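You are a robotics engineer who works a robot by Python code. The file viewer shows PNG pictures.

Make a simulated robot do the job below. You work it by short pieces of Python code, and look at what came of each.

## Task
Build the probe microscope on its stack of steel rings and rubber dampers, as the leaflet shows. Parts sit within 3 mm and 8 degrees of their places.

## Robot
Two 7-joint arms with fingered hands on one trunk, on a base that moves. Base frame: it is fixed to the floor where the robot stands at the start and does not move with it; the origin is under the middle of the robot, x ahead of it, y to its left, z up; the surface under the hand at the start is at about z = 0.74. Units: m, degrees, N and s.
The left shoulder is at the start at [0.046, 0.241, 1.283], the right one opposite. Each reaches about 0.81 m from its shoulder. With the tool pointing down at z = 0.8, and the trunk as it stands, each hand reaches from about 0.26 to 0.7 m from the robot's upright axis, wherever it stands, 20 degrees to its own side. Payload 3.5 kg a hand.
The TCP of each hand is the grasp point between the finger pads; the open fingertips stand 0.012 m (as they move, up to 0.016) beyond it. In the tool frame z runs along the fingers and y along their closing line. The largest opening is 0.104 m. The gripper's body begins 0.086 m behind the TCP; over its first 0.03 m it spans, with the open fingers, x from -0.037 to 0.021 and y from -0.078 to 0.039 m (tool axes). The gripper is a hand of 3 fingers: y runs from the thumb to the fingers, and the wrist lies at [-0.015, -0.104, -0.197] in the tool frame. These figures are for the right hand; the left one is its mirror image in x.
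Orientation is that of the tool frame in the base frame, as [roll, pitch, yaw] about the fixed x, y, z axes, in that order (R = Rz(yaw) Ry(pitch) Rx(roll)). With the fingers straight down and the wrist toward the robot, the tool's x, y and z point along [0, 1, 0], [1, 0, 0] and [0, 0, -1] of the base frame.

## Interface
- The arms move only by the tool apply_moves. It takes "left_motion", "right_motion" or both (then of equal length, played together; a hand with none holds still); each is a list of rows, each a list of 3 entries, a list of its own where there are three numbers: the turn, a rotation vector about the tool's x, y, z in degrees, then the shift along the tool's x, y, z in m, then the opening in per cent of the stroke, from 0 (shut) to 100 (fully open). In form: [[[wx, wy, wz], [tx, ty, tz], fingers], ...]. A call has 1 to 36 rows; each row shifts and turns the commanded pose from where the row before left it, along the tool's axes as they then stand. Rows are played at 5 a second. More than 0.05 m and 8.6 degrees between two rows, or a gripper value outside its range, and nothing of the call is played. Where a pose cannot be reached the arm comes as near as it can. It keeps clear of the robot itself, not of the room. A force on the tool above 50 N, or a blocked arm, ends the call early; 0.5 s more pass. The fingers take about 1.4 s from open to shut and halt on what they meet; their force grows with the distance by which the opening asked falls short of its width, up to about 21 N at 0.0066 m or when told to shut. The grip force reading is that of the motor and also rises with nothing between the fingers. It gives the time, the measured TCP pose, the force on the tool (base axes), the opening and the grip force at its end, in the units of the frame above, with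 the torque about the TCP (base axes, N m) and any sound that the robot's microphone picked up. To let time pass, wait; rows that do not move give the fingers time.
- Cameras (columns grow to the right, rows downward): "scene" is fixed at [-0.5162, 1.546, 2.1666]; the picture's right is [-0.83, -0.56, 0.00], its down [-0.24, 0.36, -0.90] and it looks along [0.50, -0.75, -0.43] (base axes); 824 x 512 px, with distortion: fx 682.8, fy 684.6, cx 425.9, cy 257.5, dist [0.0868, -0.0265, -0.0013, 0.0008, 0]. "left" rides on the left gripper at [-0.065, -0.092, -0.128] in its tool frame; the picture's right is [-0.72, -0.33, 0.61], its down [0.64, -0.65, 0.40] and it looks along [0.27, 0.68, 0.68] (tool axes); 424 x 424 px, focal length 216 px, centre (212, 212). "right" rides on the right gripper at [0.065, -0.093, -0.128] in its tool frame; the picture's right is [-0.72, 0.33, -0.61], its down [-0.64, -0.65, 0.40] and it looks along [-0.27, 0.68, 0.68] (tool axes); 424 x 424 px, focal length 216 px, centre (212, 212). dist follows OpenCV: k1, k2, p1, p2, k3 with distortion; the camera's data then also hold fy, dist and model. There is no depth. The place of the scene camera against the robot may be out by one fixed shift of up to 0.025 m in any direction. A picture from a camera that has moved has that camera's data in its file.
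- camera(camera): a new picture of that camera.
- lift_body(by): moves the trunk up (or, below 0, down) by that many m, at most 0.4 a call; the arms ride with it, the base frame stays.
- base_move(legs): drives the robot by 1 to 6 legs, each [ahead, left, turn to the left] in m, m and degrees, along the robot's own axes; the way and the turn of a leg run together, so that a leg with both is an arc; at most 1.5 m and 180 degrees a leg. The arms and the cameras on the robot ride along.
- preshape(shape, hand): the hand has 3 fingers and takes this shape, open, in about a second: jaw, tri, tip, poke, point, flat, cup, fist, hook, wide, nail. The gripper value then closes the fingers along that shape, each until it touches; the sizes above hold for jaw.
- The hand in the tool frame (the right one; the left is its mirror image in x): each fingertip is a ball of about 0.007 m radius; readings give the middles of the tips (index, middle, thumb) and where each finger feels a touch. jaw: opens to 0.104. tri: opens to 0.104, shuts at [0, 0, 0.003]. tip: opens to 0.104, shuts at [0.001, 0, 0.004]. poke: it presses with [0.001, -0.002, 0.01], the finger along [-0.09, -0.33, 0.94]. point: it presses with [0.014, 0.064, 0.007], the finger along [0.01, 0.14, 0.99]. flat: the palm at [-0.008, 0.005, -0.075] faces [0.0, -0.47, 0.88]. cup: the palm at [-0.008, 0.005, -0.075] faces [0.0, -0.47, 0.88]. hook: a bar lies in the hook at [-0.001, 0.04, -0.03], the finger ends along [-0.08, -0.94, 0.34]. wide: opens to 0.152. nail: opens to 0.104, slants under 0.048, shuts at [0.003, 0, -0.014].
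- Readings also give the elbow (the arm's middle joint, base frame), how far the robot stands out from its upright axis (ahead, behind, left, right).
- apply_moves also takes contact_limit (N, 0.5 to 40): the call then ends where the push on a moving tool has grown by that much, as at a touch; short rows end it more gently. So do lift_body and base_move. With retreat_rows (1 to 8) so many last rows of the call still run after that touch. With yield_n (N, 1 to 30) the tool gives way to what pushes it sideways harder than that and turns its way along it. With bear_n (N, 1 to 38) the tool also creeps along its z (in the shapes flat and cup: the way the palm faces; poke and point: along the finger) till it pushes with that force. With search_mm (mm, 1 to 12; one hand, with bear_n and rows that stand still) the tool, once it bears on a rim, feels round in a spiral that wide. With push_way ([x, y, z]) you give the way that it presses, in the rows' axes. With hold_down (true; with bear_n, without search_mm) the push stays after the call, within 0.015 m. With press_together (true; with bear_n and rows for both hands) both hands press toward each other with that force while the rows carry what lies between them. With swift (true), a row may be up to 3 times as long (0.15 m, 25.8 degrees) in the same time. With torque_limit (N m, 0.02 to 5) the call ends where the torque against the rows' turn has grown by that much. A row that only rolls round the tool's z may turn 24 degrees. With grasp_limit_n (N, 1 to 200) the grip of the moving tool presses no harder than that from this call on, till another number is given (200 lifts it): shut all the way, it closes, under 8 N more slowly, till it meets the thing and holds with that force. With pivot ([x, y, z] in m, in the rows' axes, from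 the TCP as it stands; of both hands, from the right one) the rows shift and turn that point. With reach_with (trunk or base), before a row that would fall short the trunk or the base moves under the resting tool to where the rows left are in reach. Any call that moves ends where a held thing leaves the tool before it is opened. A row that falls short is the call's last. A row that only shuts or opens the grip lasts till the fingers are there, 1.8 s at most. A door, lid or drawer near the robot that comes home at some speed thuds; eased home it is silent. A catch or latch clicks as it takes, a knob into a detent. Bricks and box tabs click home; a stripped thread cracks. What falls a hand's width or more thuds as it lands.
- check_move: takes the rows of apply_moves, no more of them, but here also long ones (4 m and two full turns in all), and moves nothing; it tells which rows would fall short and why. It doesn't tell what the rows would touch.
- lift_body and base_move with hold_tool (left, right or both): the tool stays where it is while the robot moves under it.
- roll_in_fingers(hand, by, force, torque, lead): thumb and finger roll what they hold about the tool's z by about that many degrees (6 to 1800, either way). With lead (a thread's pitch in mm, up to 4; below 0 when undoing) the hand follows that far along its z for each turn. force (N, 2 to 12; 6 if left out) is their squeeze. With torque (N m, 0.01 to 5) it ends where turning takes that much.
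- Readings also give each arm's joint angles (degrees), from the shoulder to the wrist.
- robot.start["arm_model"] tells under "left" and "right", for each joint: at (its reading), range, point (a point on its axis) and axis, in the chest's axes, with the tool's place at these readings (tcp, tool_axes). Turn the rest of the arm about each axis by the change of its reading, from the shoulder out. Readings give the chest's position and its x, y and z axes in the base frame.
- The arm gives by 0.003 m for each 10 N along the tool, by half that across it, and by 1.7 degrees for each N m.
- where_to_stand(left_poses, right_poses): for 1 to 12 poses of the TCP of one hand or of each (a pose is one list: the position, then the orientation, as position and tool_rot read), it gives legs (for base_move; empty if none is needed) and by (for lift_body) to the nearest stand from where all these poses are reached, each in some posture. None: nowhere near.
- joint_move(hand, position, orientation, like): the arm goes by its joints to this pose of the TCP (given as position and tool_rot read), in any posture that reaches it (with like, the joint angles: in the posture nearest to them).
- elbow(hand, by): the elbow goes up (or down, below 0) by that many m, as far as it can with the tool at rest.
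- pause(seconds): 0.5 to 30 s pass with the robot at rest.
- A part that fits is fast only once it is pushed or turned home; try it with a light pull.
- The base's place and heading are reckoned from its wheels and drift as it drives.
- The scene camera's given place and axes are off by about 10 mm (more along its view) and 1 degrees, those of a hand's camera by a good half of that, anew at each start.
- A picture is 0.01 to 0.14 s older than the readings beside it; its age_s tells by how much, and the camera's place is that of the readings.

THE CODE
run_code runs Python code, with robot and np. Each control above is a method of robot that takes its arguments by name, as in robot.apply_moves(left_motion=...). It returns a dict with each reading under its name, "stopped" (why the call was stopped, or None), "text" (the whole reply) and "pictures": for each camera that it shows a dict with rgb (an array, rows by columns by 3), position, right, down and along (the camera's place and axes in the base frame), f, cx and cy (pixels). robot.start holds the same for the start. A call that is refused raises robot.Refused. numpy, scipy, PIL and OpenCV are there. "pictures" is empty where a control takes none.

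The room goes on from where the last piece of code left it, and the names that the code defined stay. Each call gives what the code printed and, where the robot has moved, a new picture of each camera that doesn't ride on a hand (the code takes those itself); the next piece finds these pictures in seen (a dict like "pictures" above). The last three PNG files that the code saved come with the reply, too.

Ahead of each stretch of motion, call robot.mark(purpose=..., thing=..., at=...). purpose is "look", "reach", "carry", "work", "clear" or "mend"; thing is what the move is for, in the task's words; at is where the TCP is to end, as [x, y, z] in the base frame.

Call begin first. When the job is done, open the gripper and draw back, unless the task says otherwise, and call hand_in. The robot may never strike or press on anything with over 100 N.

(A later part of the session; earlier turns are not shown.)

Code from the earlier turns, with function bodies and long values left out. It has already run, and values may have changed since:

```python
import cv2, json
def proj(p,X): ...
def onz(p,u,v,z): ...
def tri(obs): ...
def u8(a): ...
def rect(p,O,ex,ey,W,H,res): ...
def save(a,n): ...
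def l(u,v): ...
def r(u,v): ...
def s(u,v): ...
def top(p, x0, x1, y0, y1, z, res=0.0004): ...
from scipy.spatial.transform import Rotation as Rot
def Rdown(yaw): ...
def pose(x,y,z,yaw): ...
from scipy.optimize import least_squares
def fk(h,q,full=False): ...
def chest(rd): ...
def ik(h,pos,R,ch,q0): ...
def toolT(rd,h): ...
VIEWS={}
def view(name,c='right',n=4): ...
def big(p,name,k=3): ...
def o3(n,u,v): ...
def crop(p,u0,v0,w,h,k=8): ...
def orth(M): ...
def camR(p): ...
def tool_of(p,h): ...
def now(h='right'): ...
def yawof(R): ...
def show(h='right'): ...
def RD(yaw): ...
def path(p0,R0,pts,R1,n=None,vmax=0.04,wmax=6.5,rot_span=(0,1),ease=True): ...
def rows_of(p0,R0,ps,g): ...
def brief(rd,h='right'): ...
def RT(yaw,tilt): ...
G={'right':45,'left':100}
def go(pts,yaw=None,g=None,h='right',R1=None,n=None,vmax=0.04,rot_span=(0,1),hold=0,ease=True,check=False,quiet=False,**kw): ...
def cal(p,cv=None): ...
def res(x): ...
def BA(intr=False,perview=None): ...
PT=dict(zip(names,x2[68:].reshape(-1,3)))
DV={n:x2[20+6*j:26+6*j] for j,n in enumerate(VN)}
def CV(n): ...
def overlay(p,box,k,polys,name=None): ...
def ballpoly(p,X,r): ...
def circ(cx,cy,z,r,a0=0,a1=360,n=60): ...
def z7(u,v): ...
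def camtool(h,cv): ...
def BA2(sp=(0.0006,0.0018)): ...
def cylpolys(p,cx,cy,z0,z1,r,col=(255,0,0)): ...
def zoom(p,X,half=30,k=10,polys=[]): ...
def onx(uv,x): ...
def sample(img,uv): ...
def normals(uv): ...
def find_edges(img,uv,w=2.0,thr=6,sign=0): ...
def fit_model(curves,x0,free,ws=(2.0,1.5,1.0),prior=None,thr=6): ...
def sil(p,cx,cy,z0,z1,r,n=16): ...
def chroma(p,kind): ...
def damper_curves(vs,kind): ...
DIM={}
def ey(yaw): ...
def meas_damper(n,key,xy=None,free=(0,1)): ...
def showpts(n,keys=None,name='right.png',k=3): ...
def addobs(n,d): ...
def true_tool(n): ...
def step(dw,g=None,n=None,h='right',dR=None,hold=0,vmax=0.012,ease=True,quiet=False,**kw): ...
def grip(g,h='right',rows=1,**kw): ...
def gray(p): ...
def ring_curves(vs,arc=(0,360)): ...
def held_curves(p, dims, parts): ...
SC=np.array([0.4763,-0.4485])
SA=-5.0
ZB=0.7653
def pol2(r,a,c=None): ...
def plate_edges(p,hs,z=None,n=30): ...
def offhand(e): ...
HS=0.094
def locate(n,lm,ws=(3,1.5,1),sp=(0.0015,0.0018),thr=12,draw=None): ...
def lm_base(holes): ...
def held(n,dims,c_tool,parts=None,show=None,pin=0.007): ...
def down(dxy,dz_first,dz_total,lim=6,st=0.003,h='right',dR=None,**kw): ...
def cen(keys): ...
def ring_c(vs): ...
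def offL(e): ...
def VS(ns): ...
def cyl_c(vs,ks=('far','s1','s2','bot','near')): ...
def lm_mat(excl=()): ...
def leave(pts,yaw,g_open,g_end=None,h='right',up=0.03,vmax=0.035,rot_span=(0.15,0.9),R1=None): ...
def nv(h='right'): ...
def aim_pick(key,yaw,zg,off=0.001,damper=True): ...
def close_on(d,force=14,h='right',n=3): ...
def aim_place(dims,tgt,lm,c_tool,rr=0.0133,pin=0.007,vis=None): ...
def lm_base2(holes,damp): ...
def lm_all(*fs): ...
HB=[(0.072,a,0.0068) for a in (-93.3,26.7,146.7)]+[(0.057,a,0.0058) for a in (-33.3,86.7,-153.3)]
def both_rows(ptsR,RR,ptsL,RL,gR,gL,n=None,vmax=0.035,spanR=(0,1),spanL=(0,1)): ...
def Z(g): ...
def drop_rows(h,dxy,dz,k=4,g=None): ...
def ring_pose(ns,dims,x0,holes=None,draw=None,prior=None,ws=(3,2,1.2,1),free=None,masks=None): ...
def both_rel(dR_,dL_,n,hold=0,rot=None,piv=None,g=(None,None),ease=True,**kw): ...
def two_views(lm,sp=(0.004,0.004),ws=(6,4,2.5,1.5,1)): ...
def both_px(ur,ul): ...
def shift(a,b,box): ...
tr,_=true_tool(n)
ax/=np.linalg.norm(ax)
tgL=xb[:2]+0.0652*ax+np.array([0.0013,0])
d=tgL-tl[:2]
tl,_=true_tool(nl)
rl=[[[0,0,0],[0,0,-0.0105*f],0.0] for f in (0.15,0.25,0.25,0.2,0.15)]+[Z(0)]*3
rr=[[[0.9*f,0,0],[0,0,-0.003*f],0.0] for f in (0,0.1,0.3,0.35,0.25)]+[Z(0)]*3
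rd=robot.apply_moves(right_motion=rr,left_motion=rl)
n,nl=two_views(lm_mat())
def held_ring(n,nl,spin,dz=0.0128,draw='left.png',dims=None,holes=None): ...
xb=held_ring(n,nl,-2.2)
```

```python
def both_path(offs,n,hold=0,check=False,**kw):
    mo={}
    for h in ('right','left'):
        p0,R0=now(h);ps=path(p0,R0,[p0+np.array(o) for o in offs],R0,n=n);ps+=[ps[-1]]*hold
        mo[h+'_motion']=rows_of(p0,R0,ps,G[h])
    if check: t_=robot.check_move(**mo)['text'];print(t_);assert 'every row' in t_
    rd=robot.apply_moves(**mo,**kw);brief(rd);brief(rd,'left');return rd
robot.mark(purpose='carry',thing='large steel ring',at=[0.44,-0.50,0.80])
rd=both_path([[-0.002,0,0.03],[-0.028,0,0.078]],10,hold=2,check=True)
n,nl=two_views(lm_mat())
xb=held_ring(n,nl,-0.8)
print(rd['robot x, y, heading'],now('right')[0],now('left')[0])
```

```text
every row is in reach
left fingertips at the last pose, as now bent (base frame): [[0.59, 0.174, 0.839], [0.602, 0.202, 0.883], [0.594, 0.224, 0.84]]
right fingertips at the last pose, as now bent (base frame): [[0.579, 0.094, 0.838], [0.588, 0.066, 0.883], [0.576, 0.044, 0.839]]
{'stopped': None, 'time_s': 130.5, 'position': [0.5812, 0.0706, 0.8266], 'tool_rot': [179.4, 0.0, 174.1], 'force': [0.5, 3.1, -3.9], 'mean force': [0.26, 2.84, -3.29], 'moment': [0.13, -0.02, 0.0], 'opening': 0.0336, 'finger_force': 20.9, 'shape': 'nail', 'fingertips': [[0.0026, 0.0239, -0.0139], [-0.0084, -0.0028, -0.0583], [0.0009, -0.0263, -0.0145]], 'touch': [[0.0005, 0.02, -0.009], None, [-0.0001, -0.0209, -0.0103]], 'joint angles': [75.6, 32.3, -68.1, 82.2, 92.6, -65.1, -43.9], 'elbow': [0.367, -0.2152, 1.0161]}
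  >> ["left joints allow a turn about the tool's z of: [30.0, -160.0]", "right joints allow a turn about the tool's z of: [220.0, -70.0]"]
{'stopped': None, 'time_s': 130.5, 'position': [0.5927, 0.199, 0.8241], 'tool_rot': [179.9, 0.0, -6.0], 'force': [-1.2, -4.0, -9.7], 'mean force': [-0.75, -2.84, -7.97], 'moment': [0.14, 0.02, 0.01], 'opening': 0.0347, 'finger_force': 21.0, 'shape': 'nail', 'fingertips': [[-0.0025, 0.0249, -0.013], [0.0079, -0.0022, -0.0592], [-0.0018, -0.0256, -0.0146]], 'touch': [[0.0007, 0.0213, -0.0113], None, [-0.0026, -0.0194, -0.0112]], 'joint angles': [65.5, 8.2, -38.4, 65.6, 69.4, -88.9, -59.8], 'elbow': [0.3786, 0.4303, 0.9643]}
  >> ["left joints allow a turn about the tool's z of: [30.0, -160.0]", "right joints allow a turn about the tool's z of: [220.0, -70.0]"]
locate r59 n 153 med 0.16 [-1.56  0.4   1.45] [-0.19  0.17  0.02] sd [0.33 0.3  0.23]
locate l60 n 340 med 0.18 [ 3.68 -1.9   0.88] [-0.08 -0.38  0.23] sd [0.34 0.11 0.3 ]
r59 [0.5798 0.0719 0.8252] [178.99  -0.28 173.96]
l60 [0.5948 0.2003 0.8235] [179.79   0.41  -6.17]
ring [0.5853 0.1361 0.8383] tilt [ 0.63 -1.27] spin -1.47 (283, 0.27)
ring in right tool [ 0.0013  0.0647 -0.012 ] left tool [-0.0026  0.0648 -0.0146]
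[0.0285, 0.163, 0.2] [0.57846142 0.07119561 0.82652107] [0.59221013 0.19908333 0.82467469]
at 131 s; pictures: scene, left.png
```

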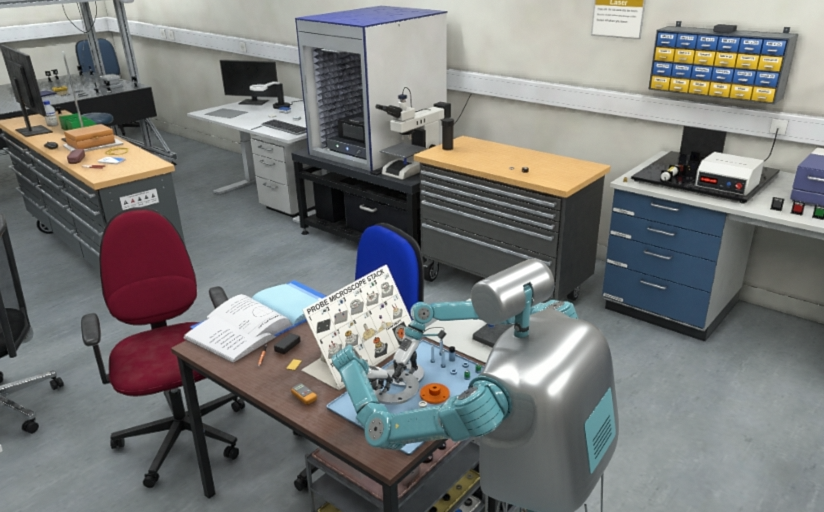

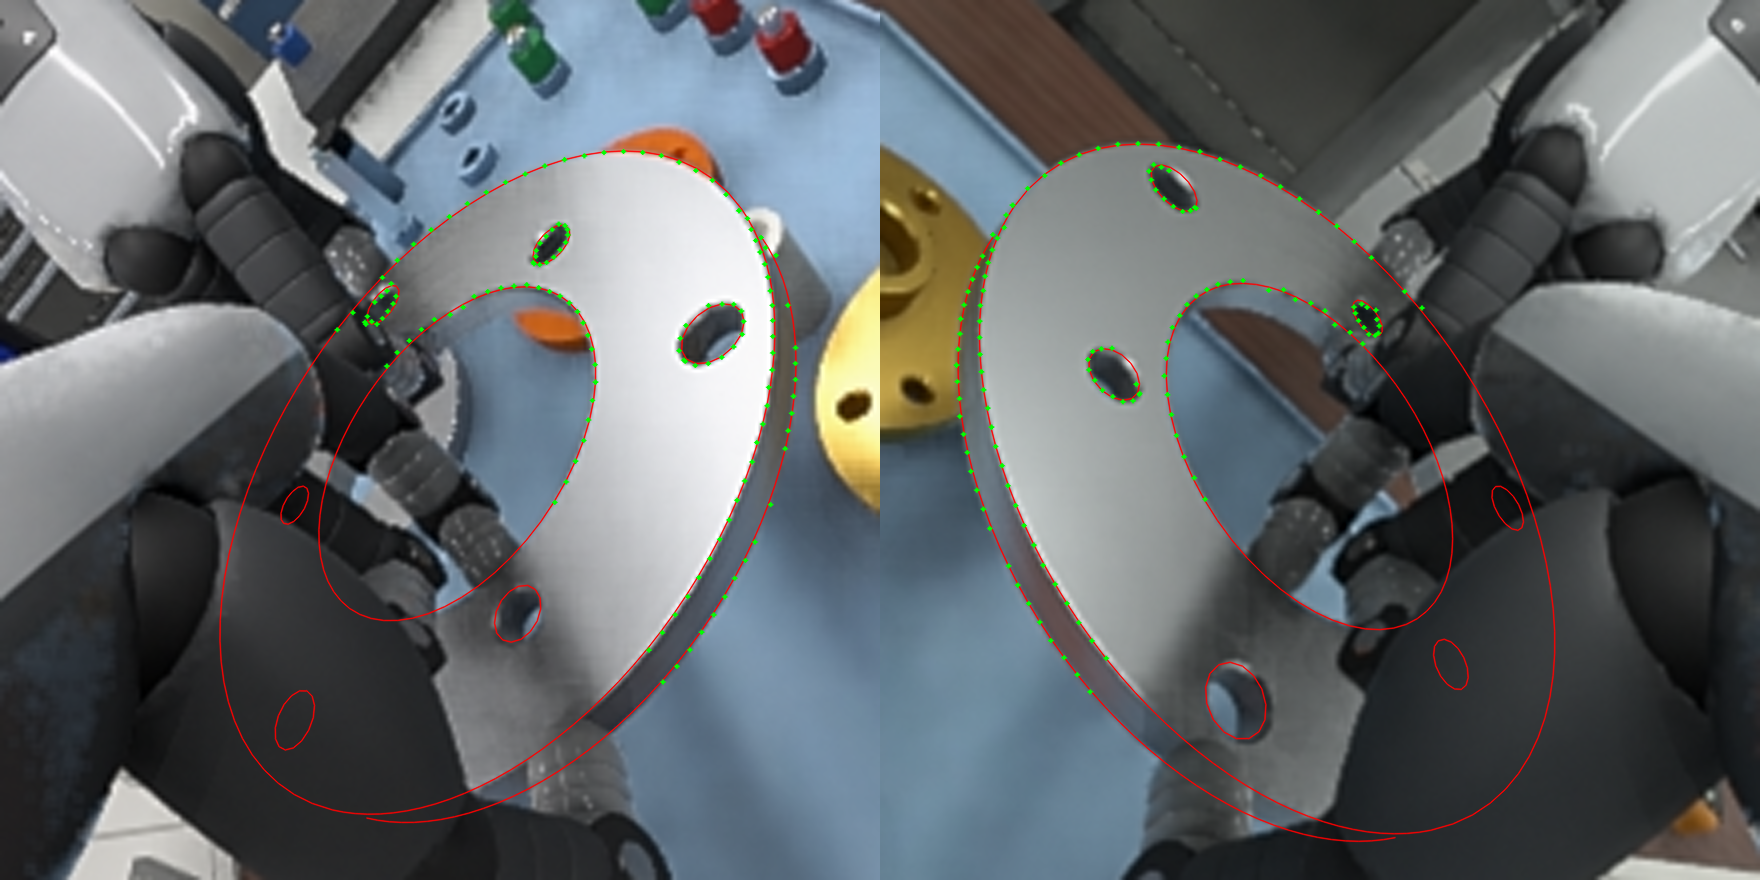

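```python
rd=robot.base_move(legs=[[0,0,-30.55],[0.1405,-0.2727,0]]);brief(rd);brief(rd,'left');print(rd['robot x, y, heading'])
n=nv();nl=nv('left');showpts(n,['holeA','holeB','holeC'],'right.png');showpts(nl,['holeA','holeB','holeC'],'left.png')
```

```text
{'stopped': None, 'time_s': 134.4, 'position': [0.4318, -0.5071, 0.8258], 'tool_rot': [179.3, 0.0, 143.3], 'force': [0.5, 3.2, -4.6], 'moment': [0.09, -0.07, 0.16], 'opening': 0.0337, 'finger_force': 20.7, 'shape': 'nail', 'fingertips': [[0.0012, 0.0238, -0.013], [-0.0084, -0.0028, -0.0583], [0.0009, -0.0263, -0.0145]], 'touch': [[-0.0018, 0.0199, -0.0093], None, [-0.001, -0.0211, -0.0104]], 'joint angles': [75.6, 32.2, -68.1, 82.0, 92.8, -65.3, -44.2], 'elbow': [0.1022, -0.6434, 1.0146]}
{'stopped': None, 'time_s': 134.4, 'position': [0.5107, -0.4054, 0.8242], 'tool_rot': [179.7, 0.0, -36.8], 'force': [-0.2, -3.0, -8.0], 'moment': [0.08, -0.11, 0.02], 'opening': 0.0342, 'finger_force': 20.7, 'shape': 'nail', 'fingertips': [[-0.0025, 0.0249, -0.013], [0.0079, -0.0022, -0.0592], [-0.0013, -0.0252, -0.0139]], 'touch': [[-0.0016, 0.0212, -0.0105], None, [-0.0025, -0.0196, -0.0111]], 'joint angles': [65.5, 8.2, -38.3, 65.5, 69.5, -88.9, -59.8], 'elbow': [0.4395, -0.0967, 0.9664]}
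[0.0093, -0.1468, -31.0]
at 134 s; pictures: scene, right.png, left.png
```

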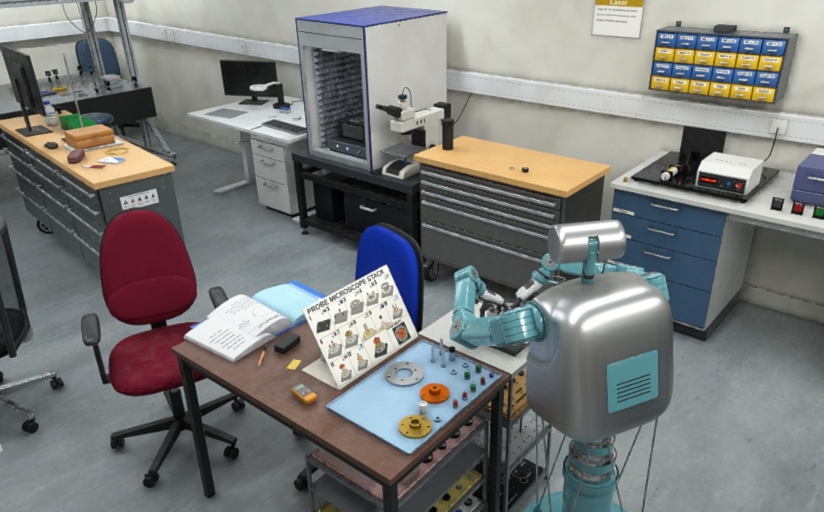

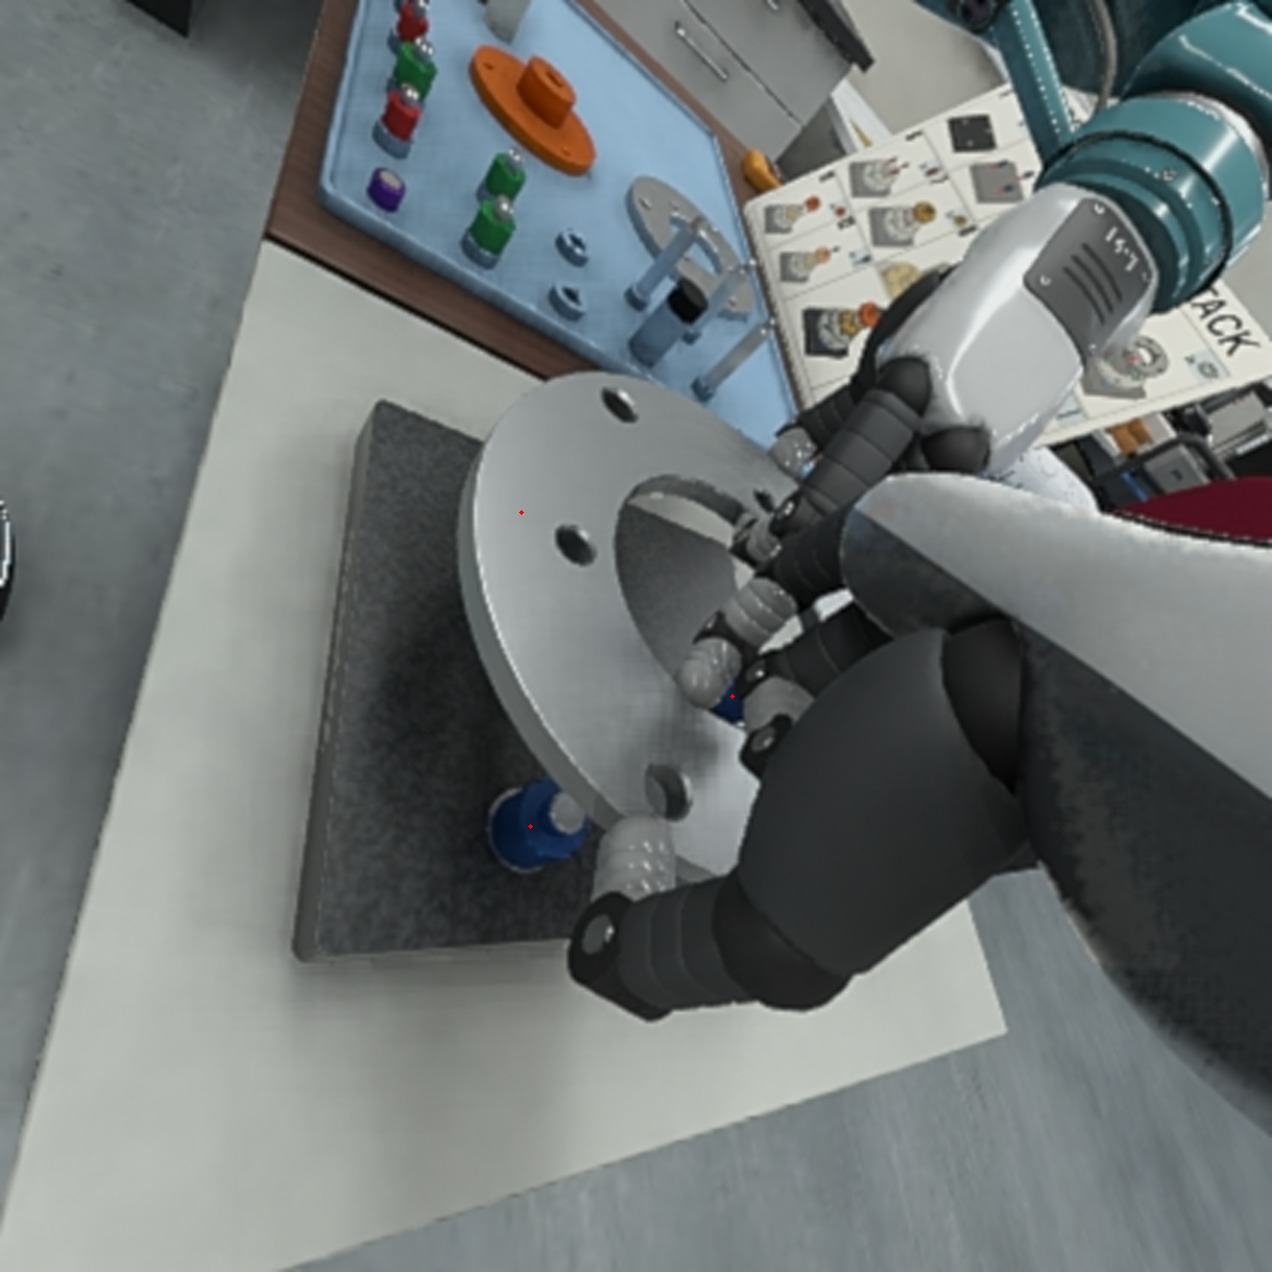

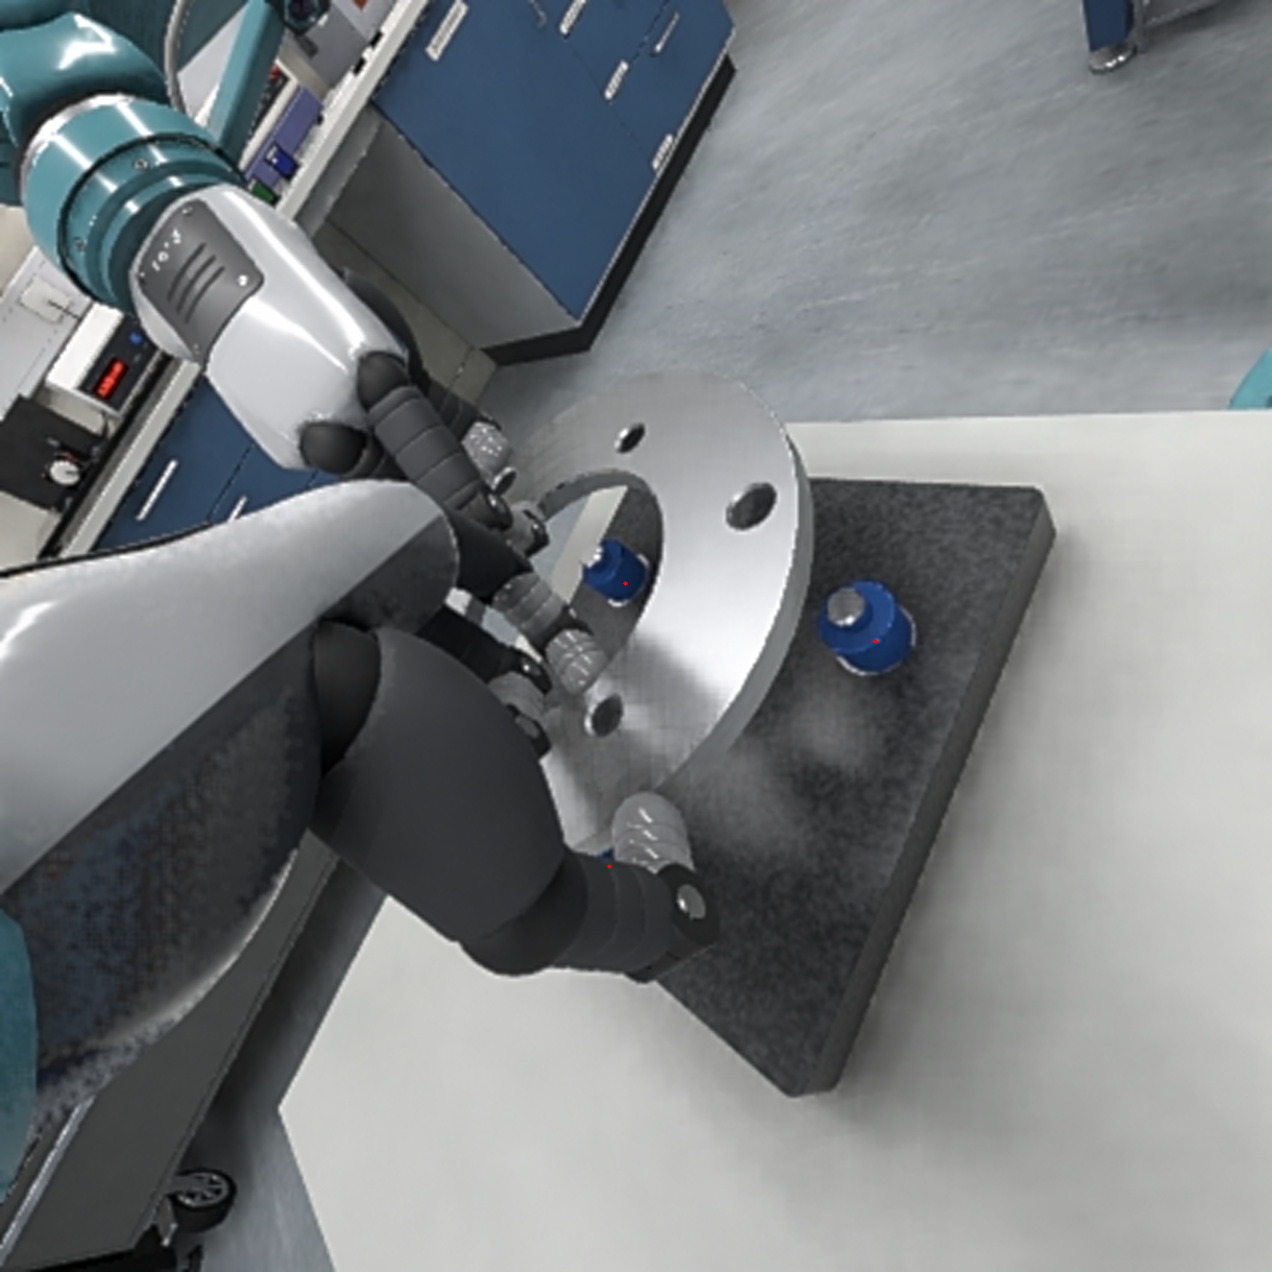

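```python
ODO=[np.eye(3),np.zeros(3)]
_tool_of0=tool_of
def tool_of(p,h):
    t,R=_tool_of0(p,h)
    if 'odo' in p: Q,s_=p['odo'];return Q@t+s_,Q@R
    return t,R
def now(h='right'):
    p=dict(robot.camera(camera=h)['pictures'][h]);p['odo']=tuple(ODO);return tool_of(p,h)
_view0=view
def view(name,c='right',n=4):
    q=_view0(name,c,n);q['odo']=tuple(ODO);return q
def rep(X): return [float(v) for v in ODO[0].T@(np.array(X,float)-ODO[1])]
def mark(purpose,thing,at): robot.mark(purpose=purpose,thing=thing,at=rep(at))
def fit_odo(obs,piv):
    """obs: (view, (u,v) at 3x, X)"""
    def mk(x):
        Q=Rot.from_rotvec([0,0,x[3]]).as_matrix();return Q,piv-Q@piv+x[:3]
    def f(x):
        out=[]
        for k,uv,X in obs:
            v=dict(VIEWS[k]);v['odo']=mk(x);out.append(proj(cal(v),np.array(X))-((np.array(uv)+.5)/3-.5))
        return np.r_[np.concatenate(out),x/np.array([.02,.02,.002,.02])]
    s_=least_squares(f,np.zeros(4),x_scale=0.001);print('odo',np.round(s_.x[:3]*1000,1),np.degrees(s_.x[3]),np.round(s_.fun[:-4],1))
    ODO[:]=mk(s_.x)
    for k in {o[0] for o in obs}: VIEWS[k]['odo']=tuple(ODO);DV.pop(k,None)
ZP=ZB+0.0246
def corner(k,z=ZB,inset=0.001): return np.r_[pol2(HS*np.sqrt(2)-inset,SA+45+90*k),z]
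fit_odo([(n,(566,812),[*PT['holeC'][:2],ZP]),(nl,(846,606),[*PT['holeA'][:2],ZP]),(n,(383,401),corner(1)),(nl,(1038,488),corner(1)),(nl,(793,1096),corner(0)),(n,(316,957),corner(2)),(n,(392,179),PT['purple'])],np.r_[SC,0.8])
def outside_ring(p,c,r,z0,z1):
    pts=np.vstack([circ(c[0],c[1],z0,r+0.002),circ(c[0],c[1],z1,r+0.002)])
    hull=cv2.convexHull(proj(p,pts).astype(np.float32))
    return lambda e: np.array([cv2.pointPolygonTest(hull,(float(a),float(b)),False)<0 for a,b in e])
def lm_plate(p,extra=None):
    base_m=offhand if p['cam']=='right' else offL
    mf=base_m if extra is None else (lambda e:base_m(e)&extra(e))
    out=[]
    for k in range(4):
        nv_=ey(SA+90*k);tv=ey(SA+90*k+90);c=np.r_[SC,ZB]+nv_*HS;u=np.linspace(-HS+0.008,HS-0.008,40)[:,None]
        side=(p['position']-c)@nv_
        if side<-0.005: out.append((c+u*tv,mf))
        elif side>0.015: out.append((c+[0,0,ZC-ZB]+u*tv,mf))
    return out,mf
ZC=0.7405
for k in ['r0','r1','r2','r13','r10']:
    p=CV(k)
    for j in (1,2):
        c=np.r_[SC,0]+ey(SA+90*j)*HS;u=np.linspace(-0.08,0.08,40)[:,None]*ey(SA+90*j+90)
        if (p['position']-c)@ey(SA+90*j)>0.02:
            x,st_,E=fit_model(lambda x:[(p,gray(p),c+u+[0,0,x[0]],0,offhand)],[0.742],[0],ws=(3,2,1),thr=25);print(k,j,x,st_)
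```

```text
odo [1.9 1.8 1. ] 0.249290544533506 [-0.1  0.7 -1.3 -0.3 -1.6 -0.5  0.5  0.8 -0.1 -0.2  0.6 -0.9  0.1 -0.4]
r0 1 [0.73872476] (35, 0.06)
r0 2 [0.74013648] (35, 0.14)
r1 1 [0.7417045] (37, 0.07)
r1 2 [0.74245085] (26, 0.09)
r2 1 [0.74138275] (16, 0.05)
r2 2 [0.74104687] (8, 0.05)
r13 2 [0.74143014] (33, 0.13)
r10 2 [0.74026928] (28, 0.12)
at 134 s; pictures: none, as the robot has not moved
```

```python
ZC=0.7411
def lm_stack1(ringc,r=0.085,damp=('holeA','holeB','holeC'),mat=True):
    def lm(p):
        om=outside_ring(p,ringc,r,ringc[2]-0.011,ringc[2]+0.002)
        out,mf=lm_plate(p,om)
        for k in damp:
            S_=sil(p,*PT[k][:2],ZB,ZB+0.0166,0.0119,14)
            for kk in ['s1','s2','far','bot']: out.append((S_[kk],mf))
        if mat: out+=[(X,mf) for X,_ in lm_mat()(p)]
        return out
    return lm
def ring_state(n,nl,spin,dz=0.0133):
    c0=(true_tool(n)[0]+true_tool(nl)[0])/2+[0,0,dz]
    locate(n,lm_stack1(c0),ws=(4,2.5,1.5,1),sp=(0.003,0.004),draw='right.png');locate(nl,lm_stack1(c0),ws=(4,2.5,1.5,1),sp=(0.003,0.004),draw='l2.png')
    for k in (n,nl):
        t,R=true_tool(k);print(k,np.round(t,4),np.round(Rot.from_matrix(R).as_euler('xyz',degrees=True),2))
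    x=held_ring(n,nl,spin,dz)
    for k in (n,nl): ring_pose([k],DIM['big'],x,HB,None,prior=[.003,.003,.0007,.01,.01,.05])
    print('to go mm',np.round((SC-x[:2])*1000,1),'spin to go',round(-125+93.3-np.degrees(x[5]),2))
    return x
xb=ring_state(n,nl,-32)
```

```text
locate r61 n 487 med 0.18 [0.14 0.21 0.28] [-0.04  0.11  0.15] sd [0.2  0.16 0.33]
locate l62 n 109 med 0.1 [1.55 1.07 0.6 ] [ 0.11 -0.3   0.09] sd [0.65 0.74 0.43]
r61 [ 0.4339 -0.5054  0.8258] [179.21  -0.3  143.33]
l62 [ 0.5113 -0.4053  0.8246] [179.82   0.36 -36.58]
ring [ 0.4718 -0.4548  0.8398] tilt [-0.17 -1.69] spin -32.15 (277, 0.21)
ring in right tool [-0.0002  0.0634 -0.0131] left tool [-0.0023  0.0634 -0.015 ]
ring [ 0.4716 -0.4547  0.84  ] tilt [-0.56 -1.67] spin -32.21 (137, 0.15)
ring [ 0.4718 -0.4551  0.8394] tilt [-0.16 -1.77] spin -32.0 (137, 0.16)
to go mm [4.5 6.3] spin to go 0.45
at 134 s; pictures: right.png, l2.png, left.png
```

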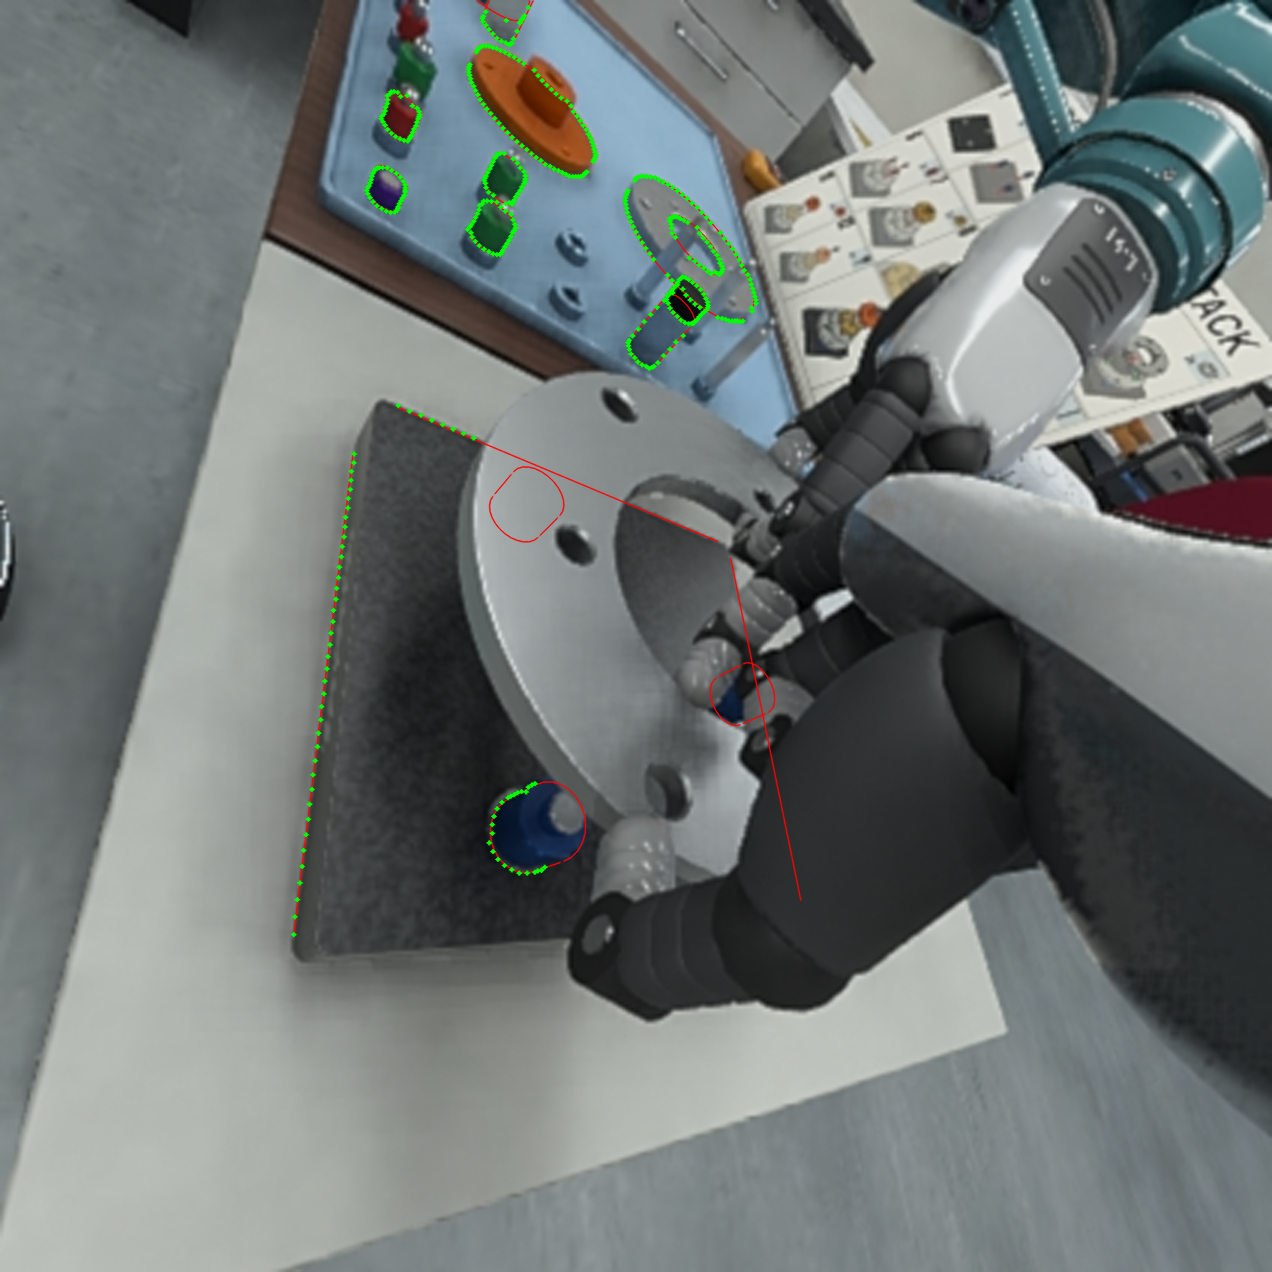

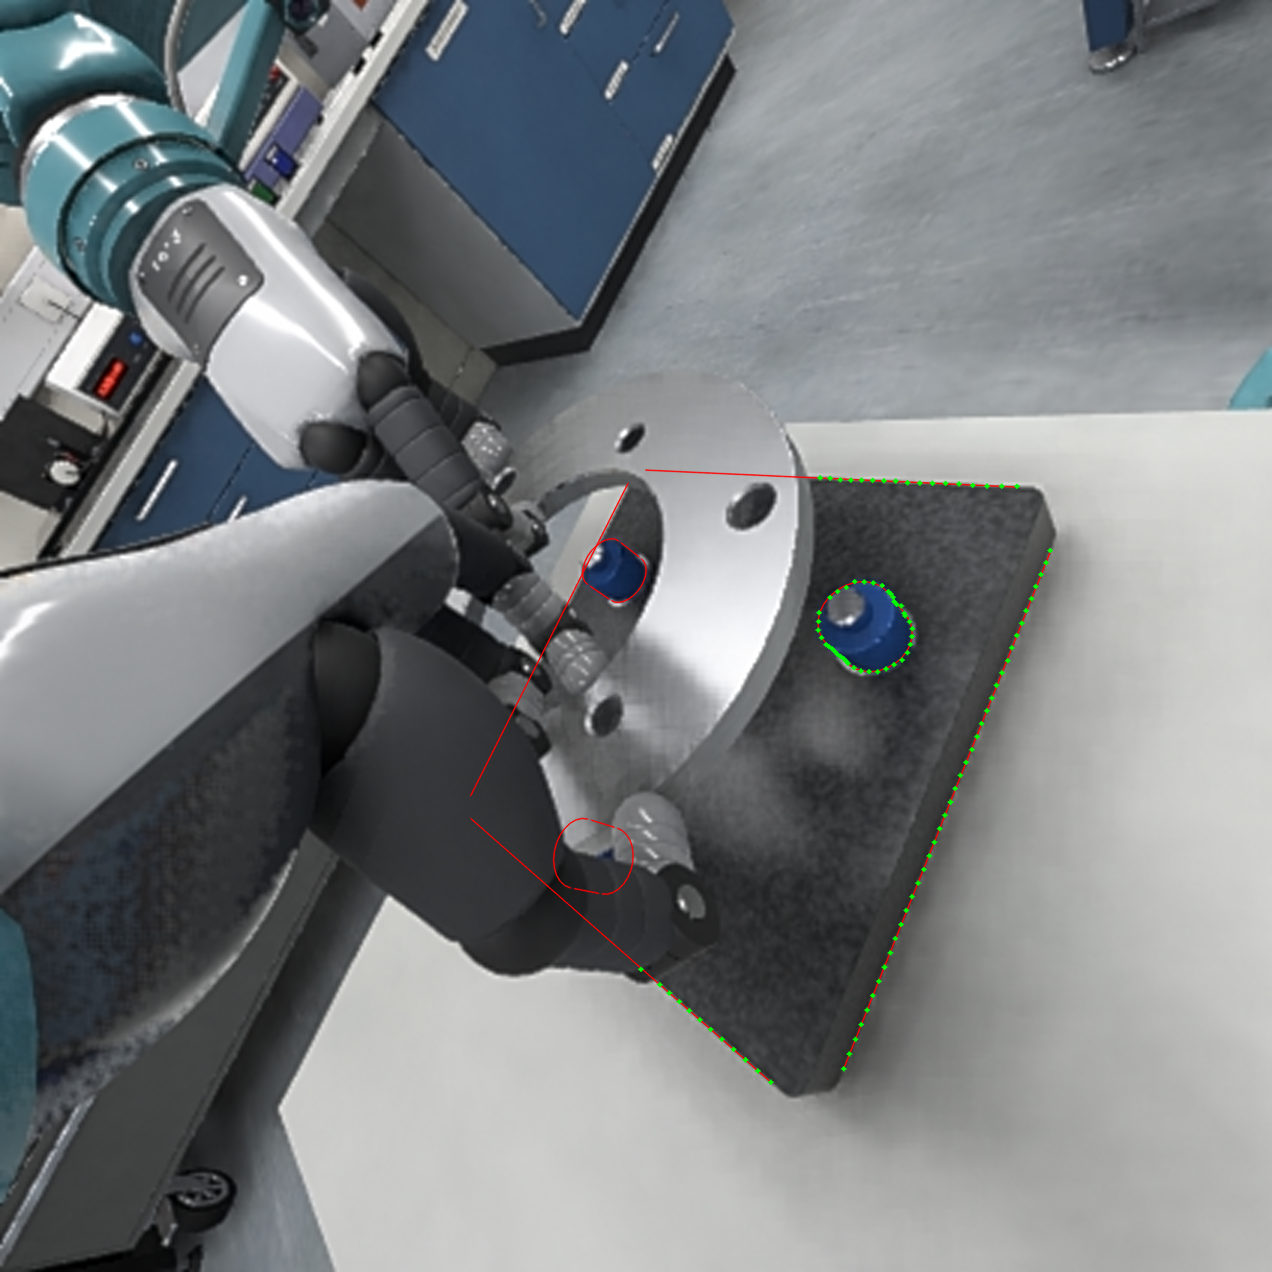

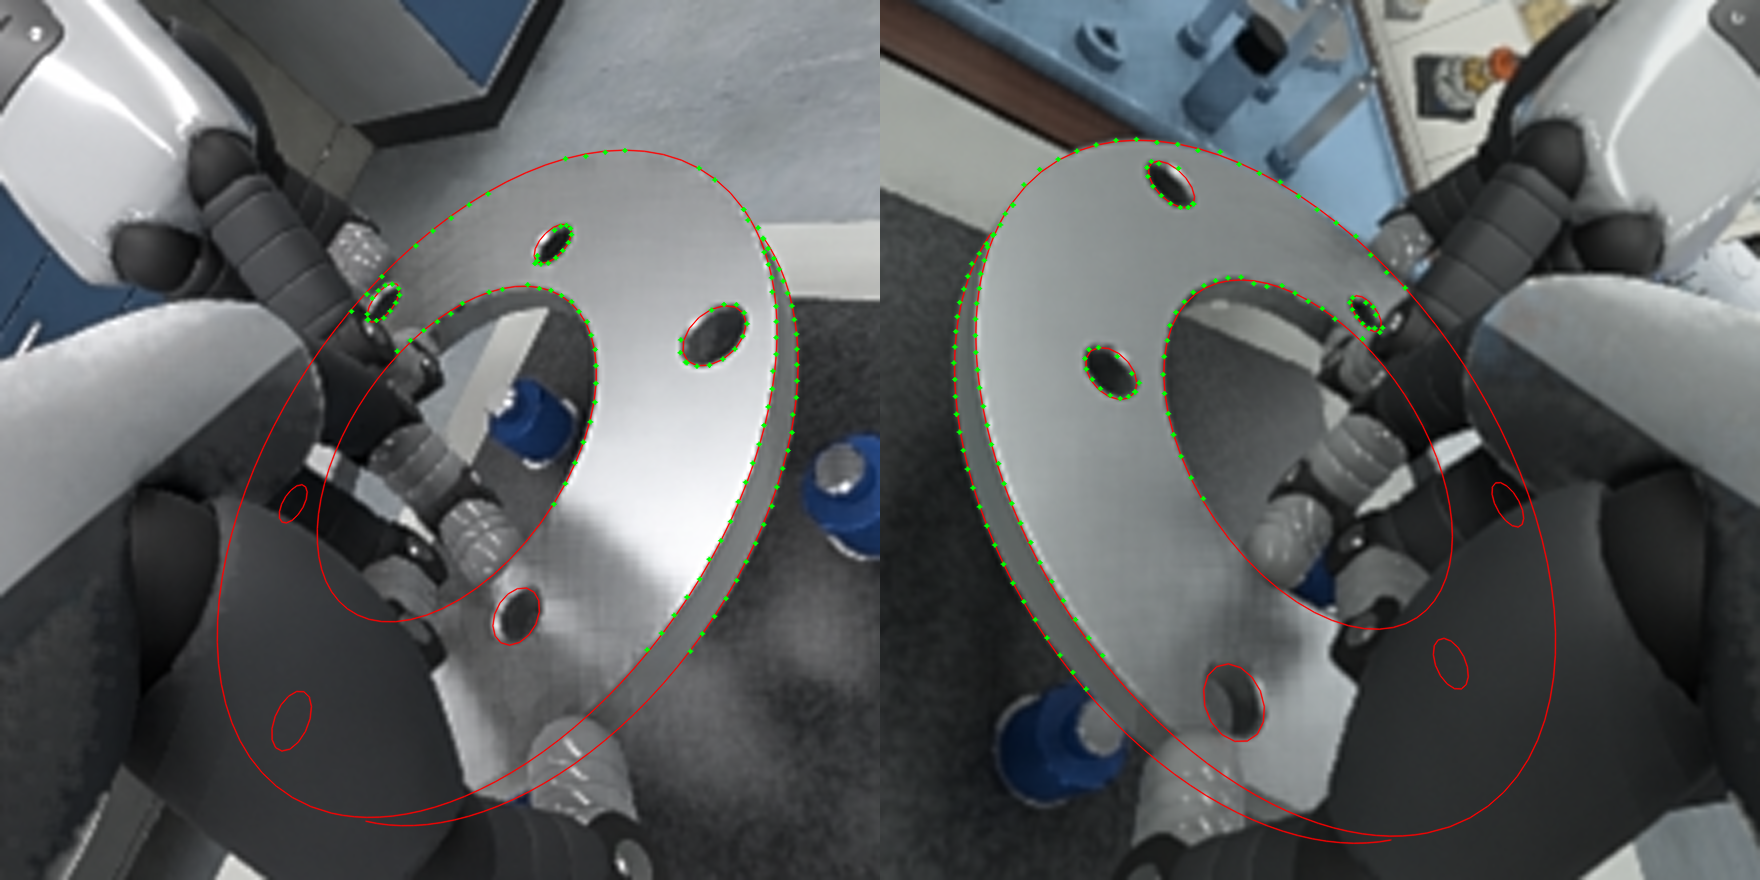

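```python
def fix_ring(x,dz,spin_tg,n=7,hold=1,**kw):
    rot=[-np.degrees(x[3]),-np.degrees(x[4]),spin_tg-np.degrees(x[5])]
    d=np.r_[SC-x[:2],dz];print('d',d,'rot',rot)
    return both_rel(d,d,n,hold=hold,rot=rot,piv=x[:3],**kw)
mark('carry','large steel ring',[0.438,-0.499,0.778])
rd=fix_ring(xb,-0.0345,-31.7)
n=nv();nl=nv('left');xb=ring_state(n,nl,-31.7,dz=0.014)
```

```text
d [ 0.00447188  0.00634098 -0.0345    ] rot [np.float64(0.16539478872565716), np.float64(1.6946628958395802), np.float64(0.44910298526347603)]
{'stopped': None, 'time_s': 136.4, 'position': [0.4372, -0.502, 0.7928], 'tool_rot': [179.9, -1.3, 144.0], 'force': [-0.4, 2.2, -4.2], 'moment': [0.07, -0.06, 0.12], 'opening': 0.0337, 'finger_force': 21.3, 'shape': 'nail', 'fingertips': [[0.0012, 0.0238, -0.013], [-0.0084, -0.0028, -0.0583], [0.0009, -0.0263, -0.0145]], 'touch': [[-0.0007, 0.0204, -0.0094], None, [-0.0003, -0.0215, -0.0098]], 'joint angles': [73.3, 28.8, -68.9, 76.6, 92.2, -64.4, -47.8], 'elbow': [0.1134, -0.6314, 1.0024]}
  >> ["left joints allow a turn about the tool's z of: [30.0, -170.0]", "right joints allow a turn about the tool's z of: [200.0, -50.0]"]
{'stopped': None, 'time_s': 136.4, 'position': [0.5142, -0.3983, 0.7894], 'tool_rot': [178.9, 1.3, -36.4], 'force': [0.4, -2.0, -8.1], 'moment': [0.14, -0.07, 0.1], 'opening': 0.0342, 'finger_force': 20.6, 'shape': 'nail', 'fingertips': [[-0.0025, 0.0249, -0.013], [0.0079, -0.0022, -0.0592], [-0.0013, -0.0252, -0.0139]], 'touch': [[-0.0009, 0.0212, -0.0119], None, [-0.0021, -0.0198, -0.0106]], 'joint angles': [63.3, 8.2, -38.1, 61.0, 69.6, -86.3, -64.1], 'elbow': [0.439, -0.0937, 0.9538]}
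  >> ["left joints allow a turn about the tool's z of: [30.0, -170.0]", "right joints allow a turn about the tool's z of: [200.0, -50.0]"]
locate r63 n 416 med 0.15 [-0.73 -0.65  1.03] [-0.04  0.07  0.26] sd [0.22 0.22 0.27]
locate l64 n 81 med 0.08 [3.2  2.17 1.27] [ 0.04 -0.68  0.39] sd [0.66 0.59 0.43]
r63 [ 0.4384 -0.5003  0.7926] [179.95  -1.55 144.09]
l64 [ 0.5152 -0.3996  0.7896] [178.89   2.18 -36.28]
ring [ 0.4762 -0.4495  0.8057] tilt [-0.14 -0.14] spin -31.99 (275, 0.28)
ring in right tool [-0.0004  0.0633 -0.013 ] left tool [-0.0025  0.0636 -0.0148]
ring [ 0.4759 -0.4493  0.8062] tilt [-0.59 -0.31] spin -31.85 (140, 0.14)
ring [ 0.4775 -0.4487  0.8055] tilt [ 0.96 -0.48] spin -31.29 (138, 0.2)
to go mm [0.1 1. ] spin to go 0.29
at 136 s; pictures: scene, right.png, l2.png, left.png
```

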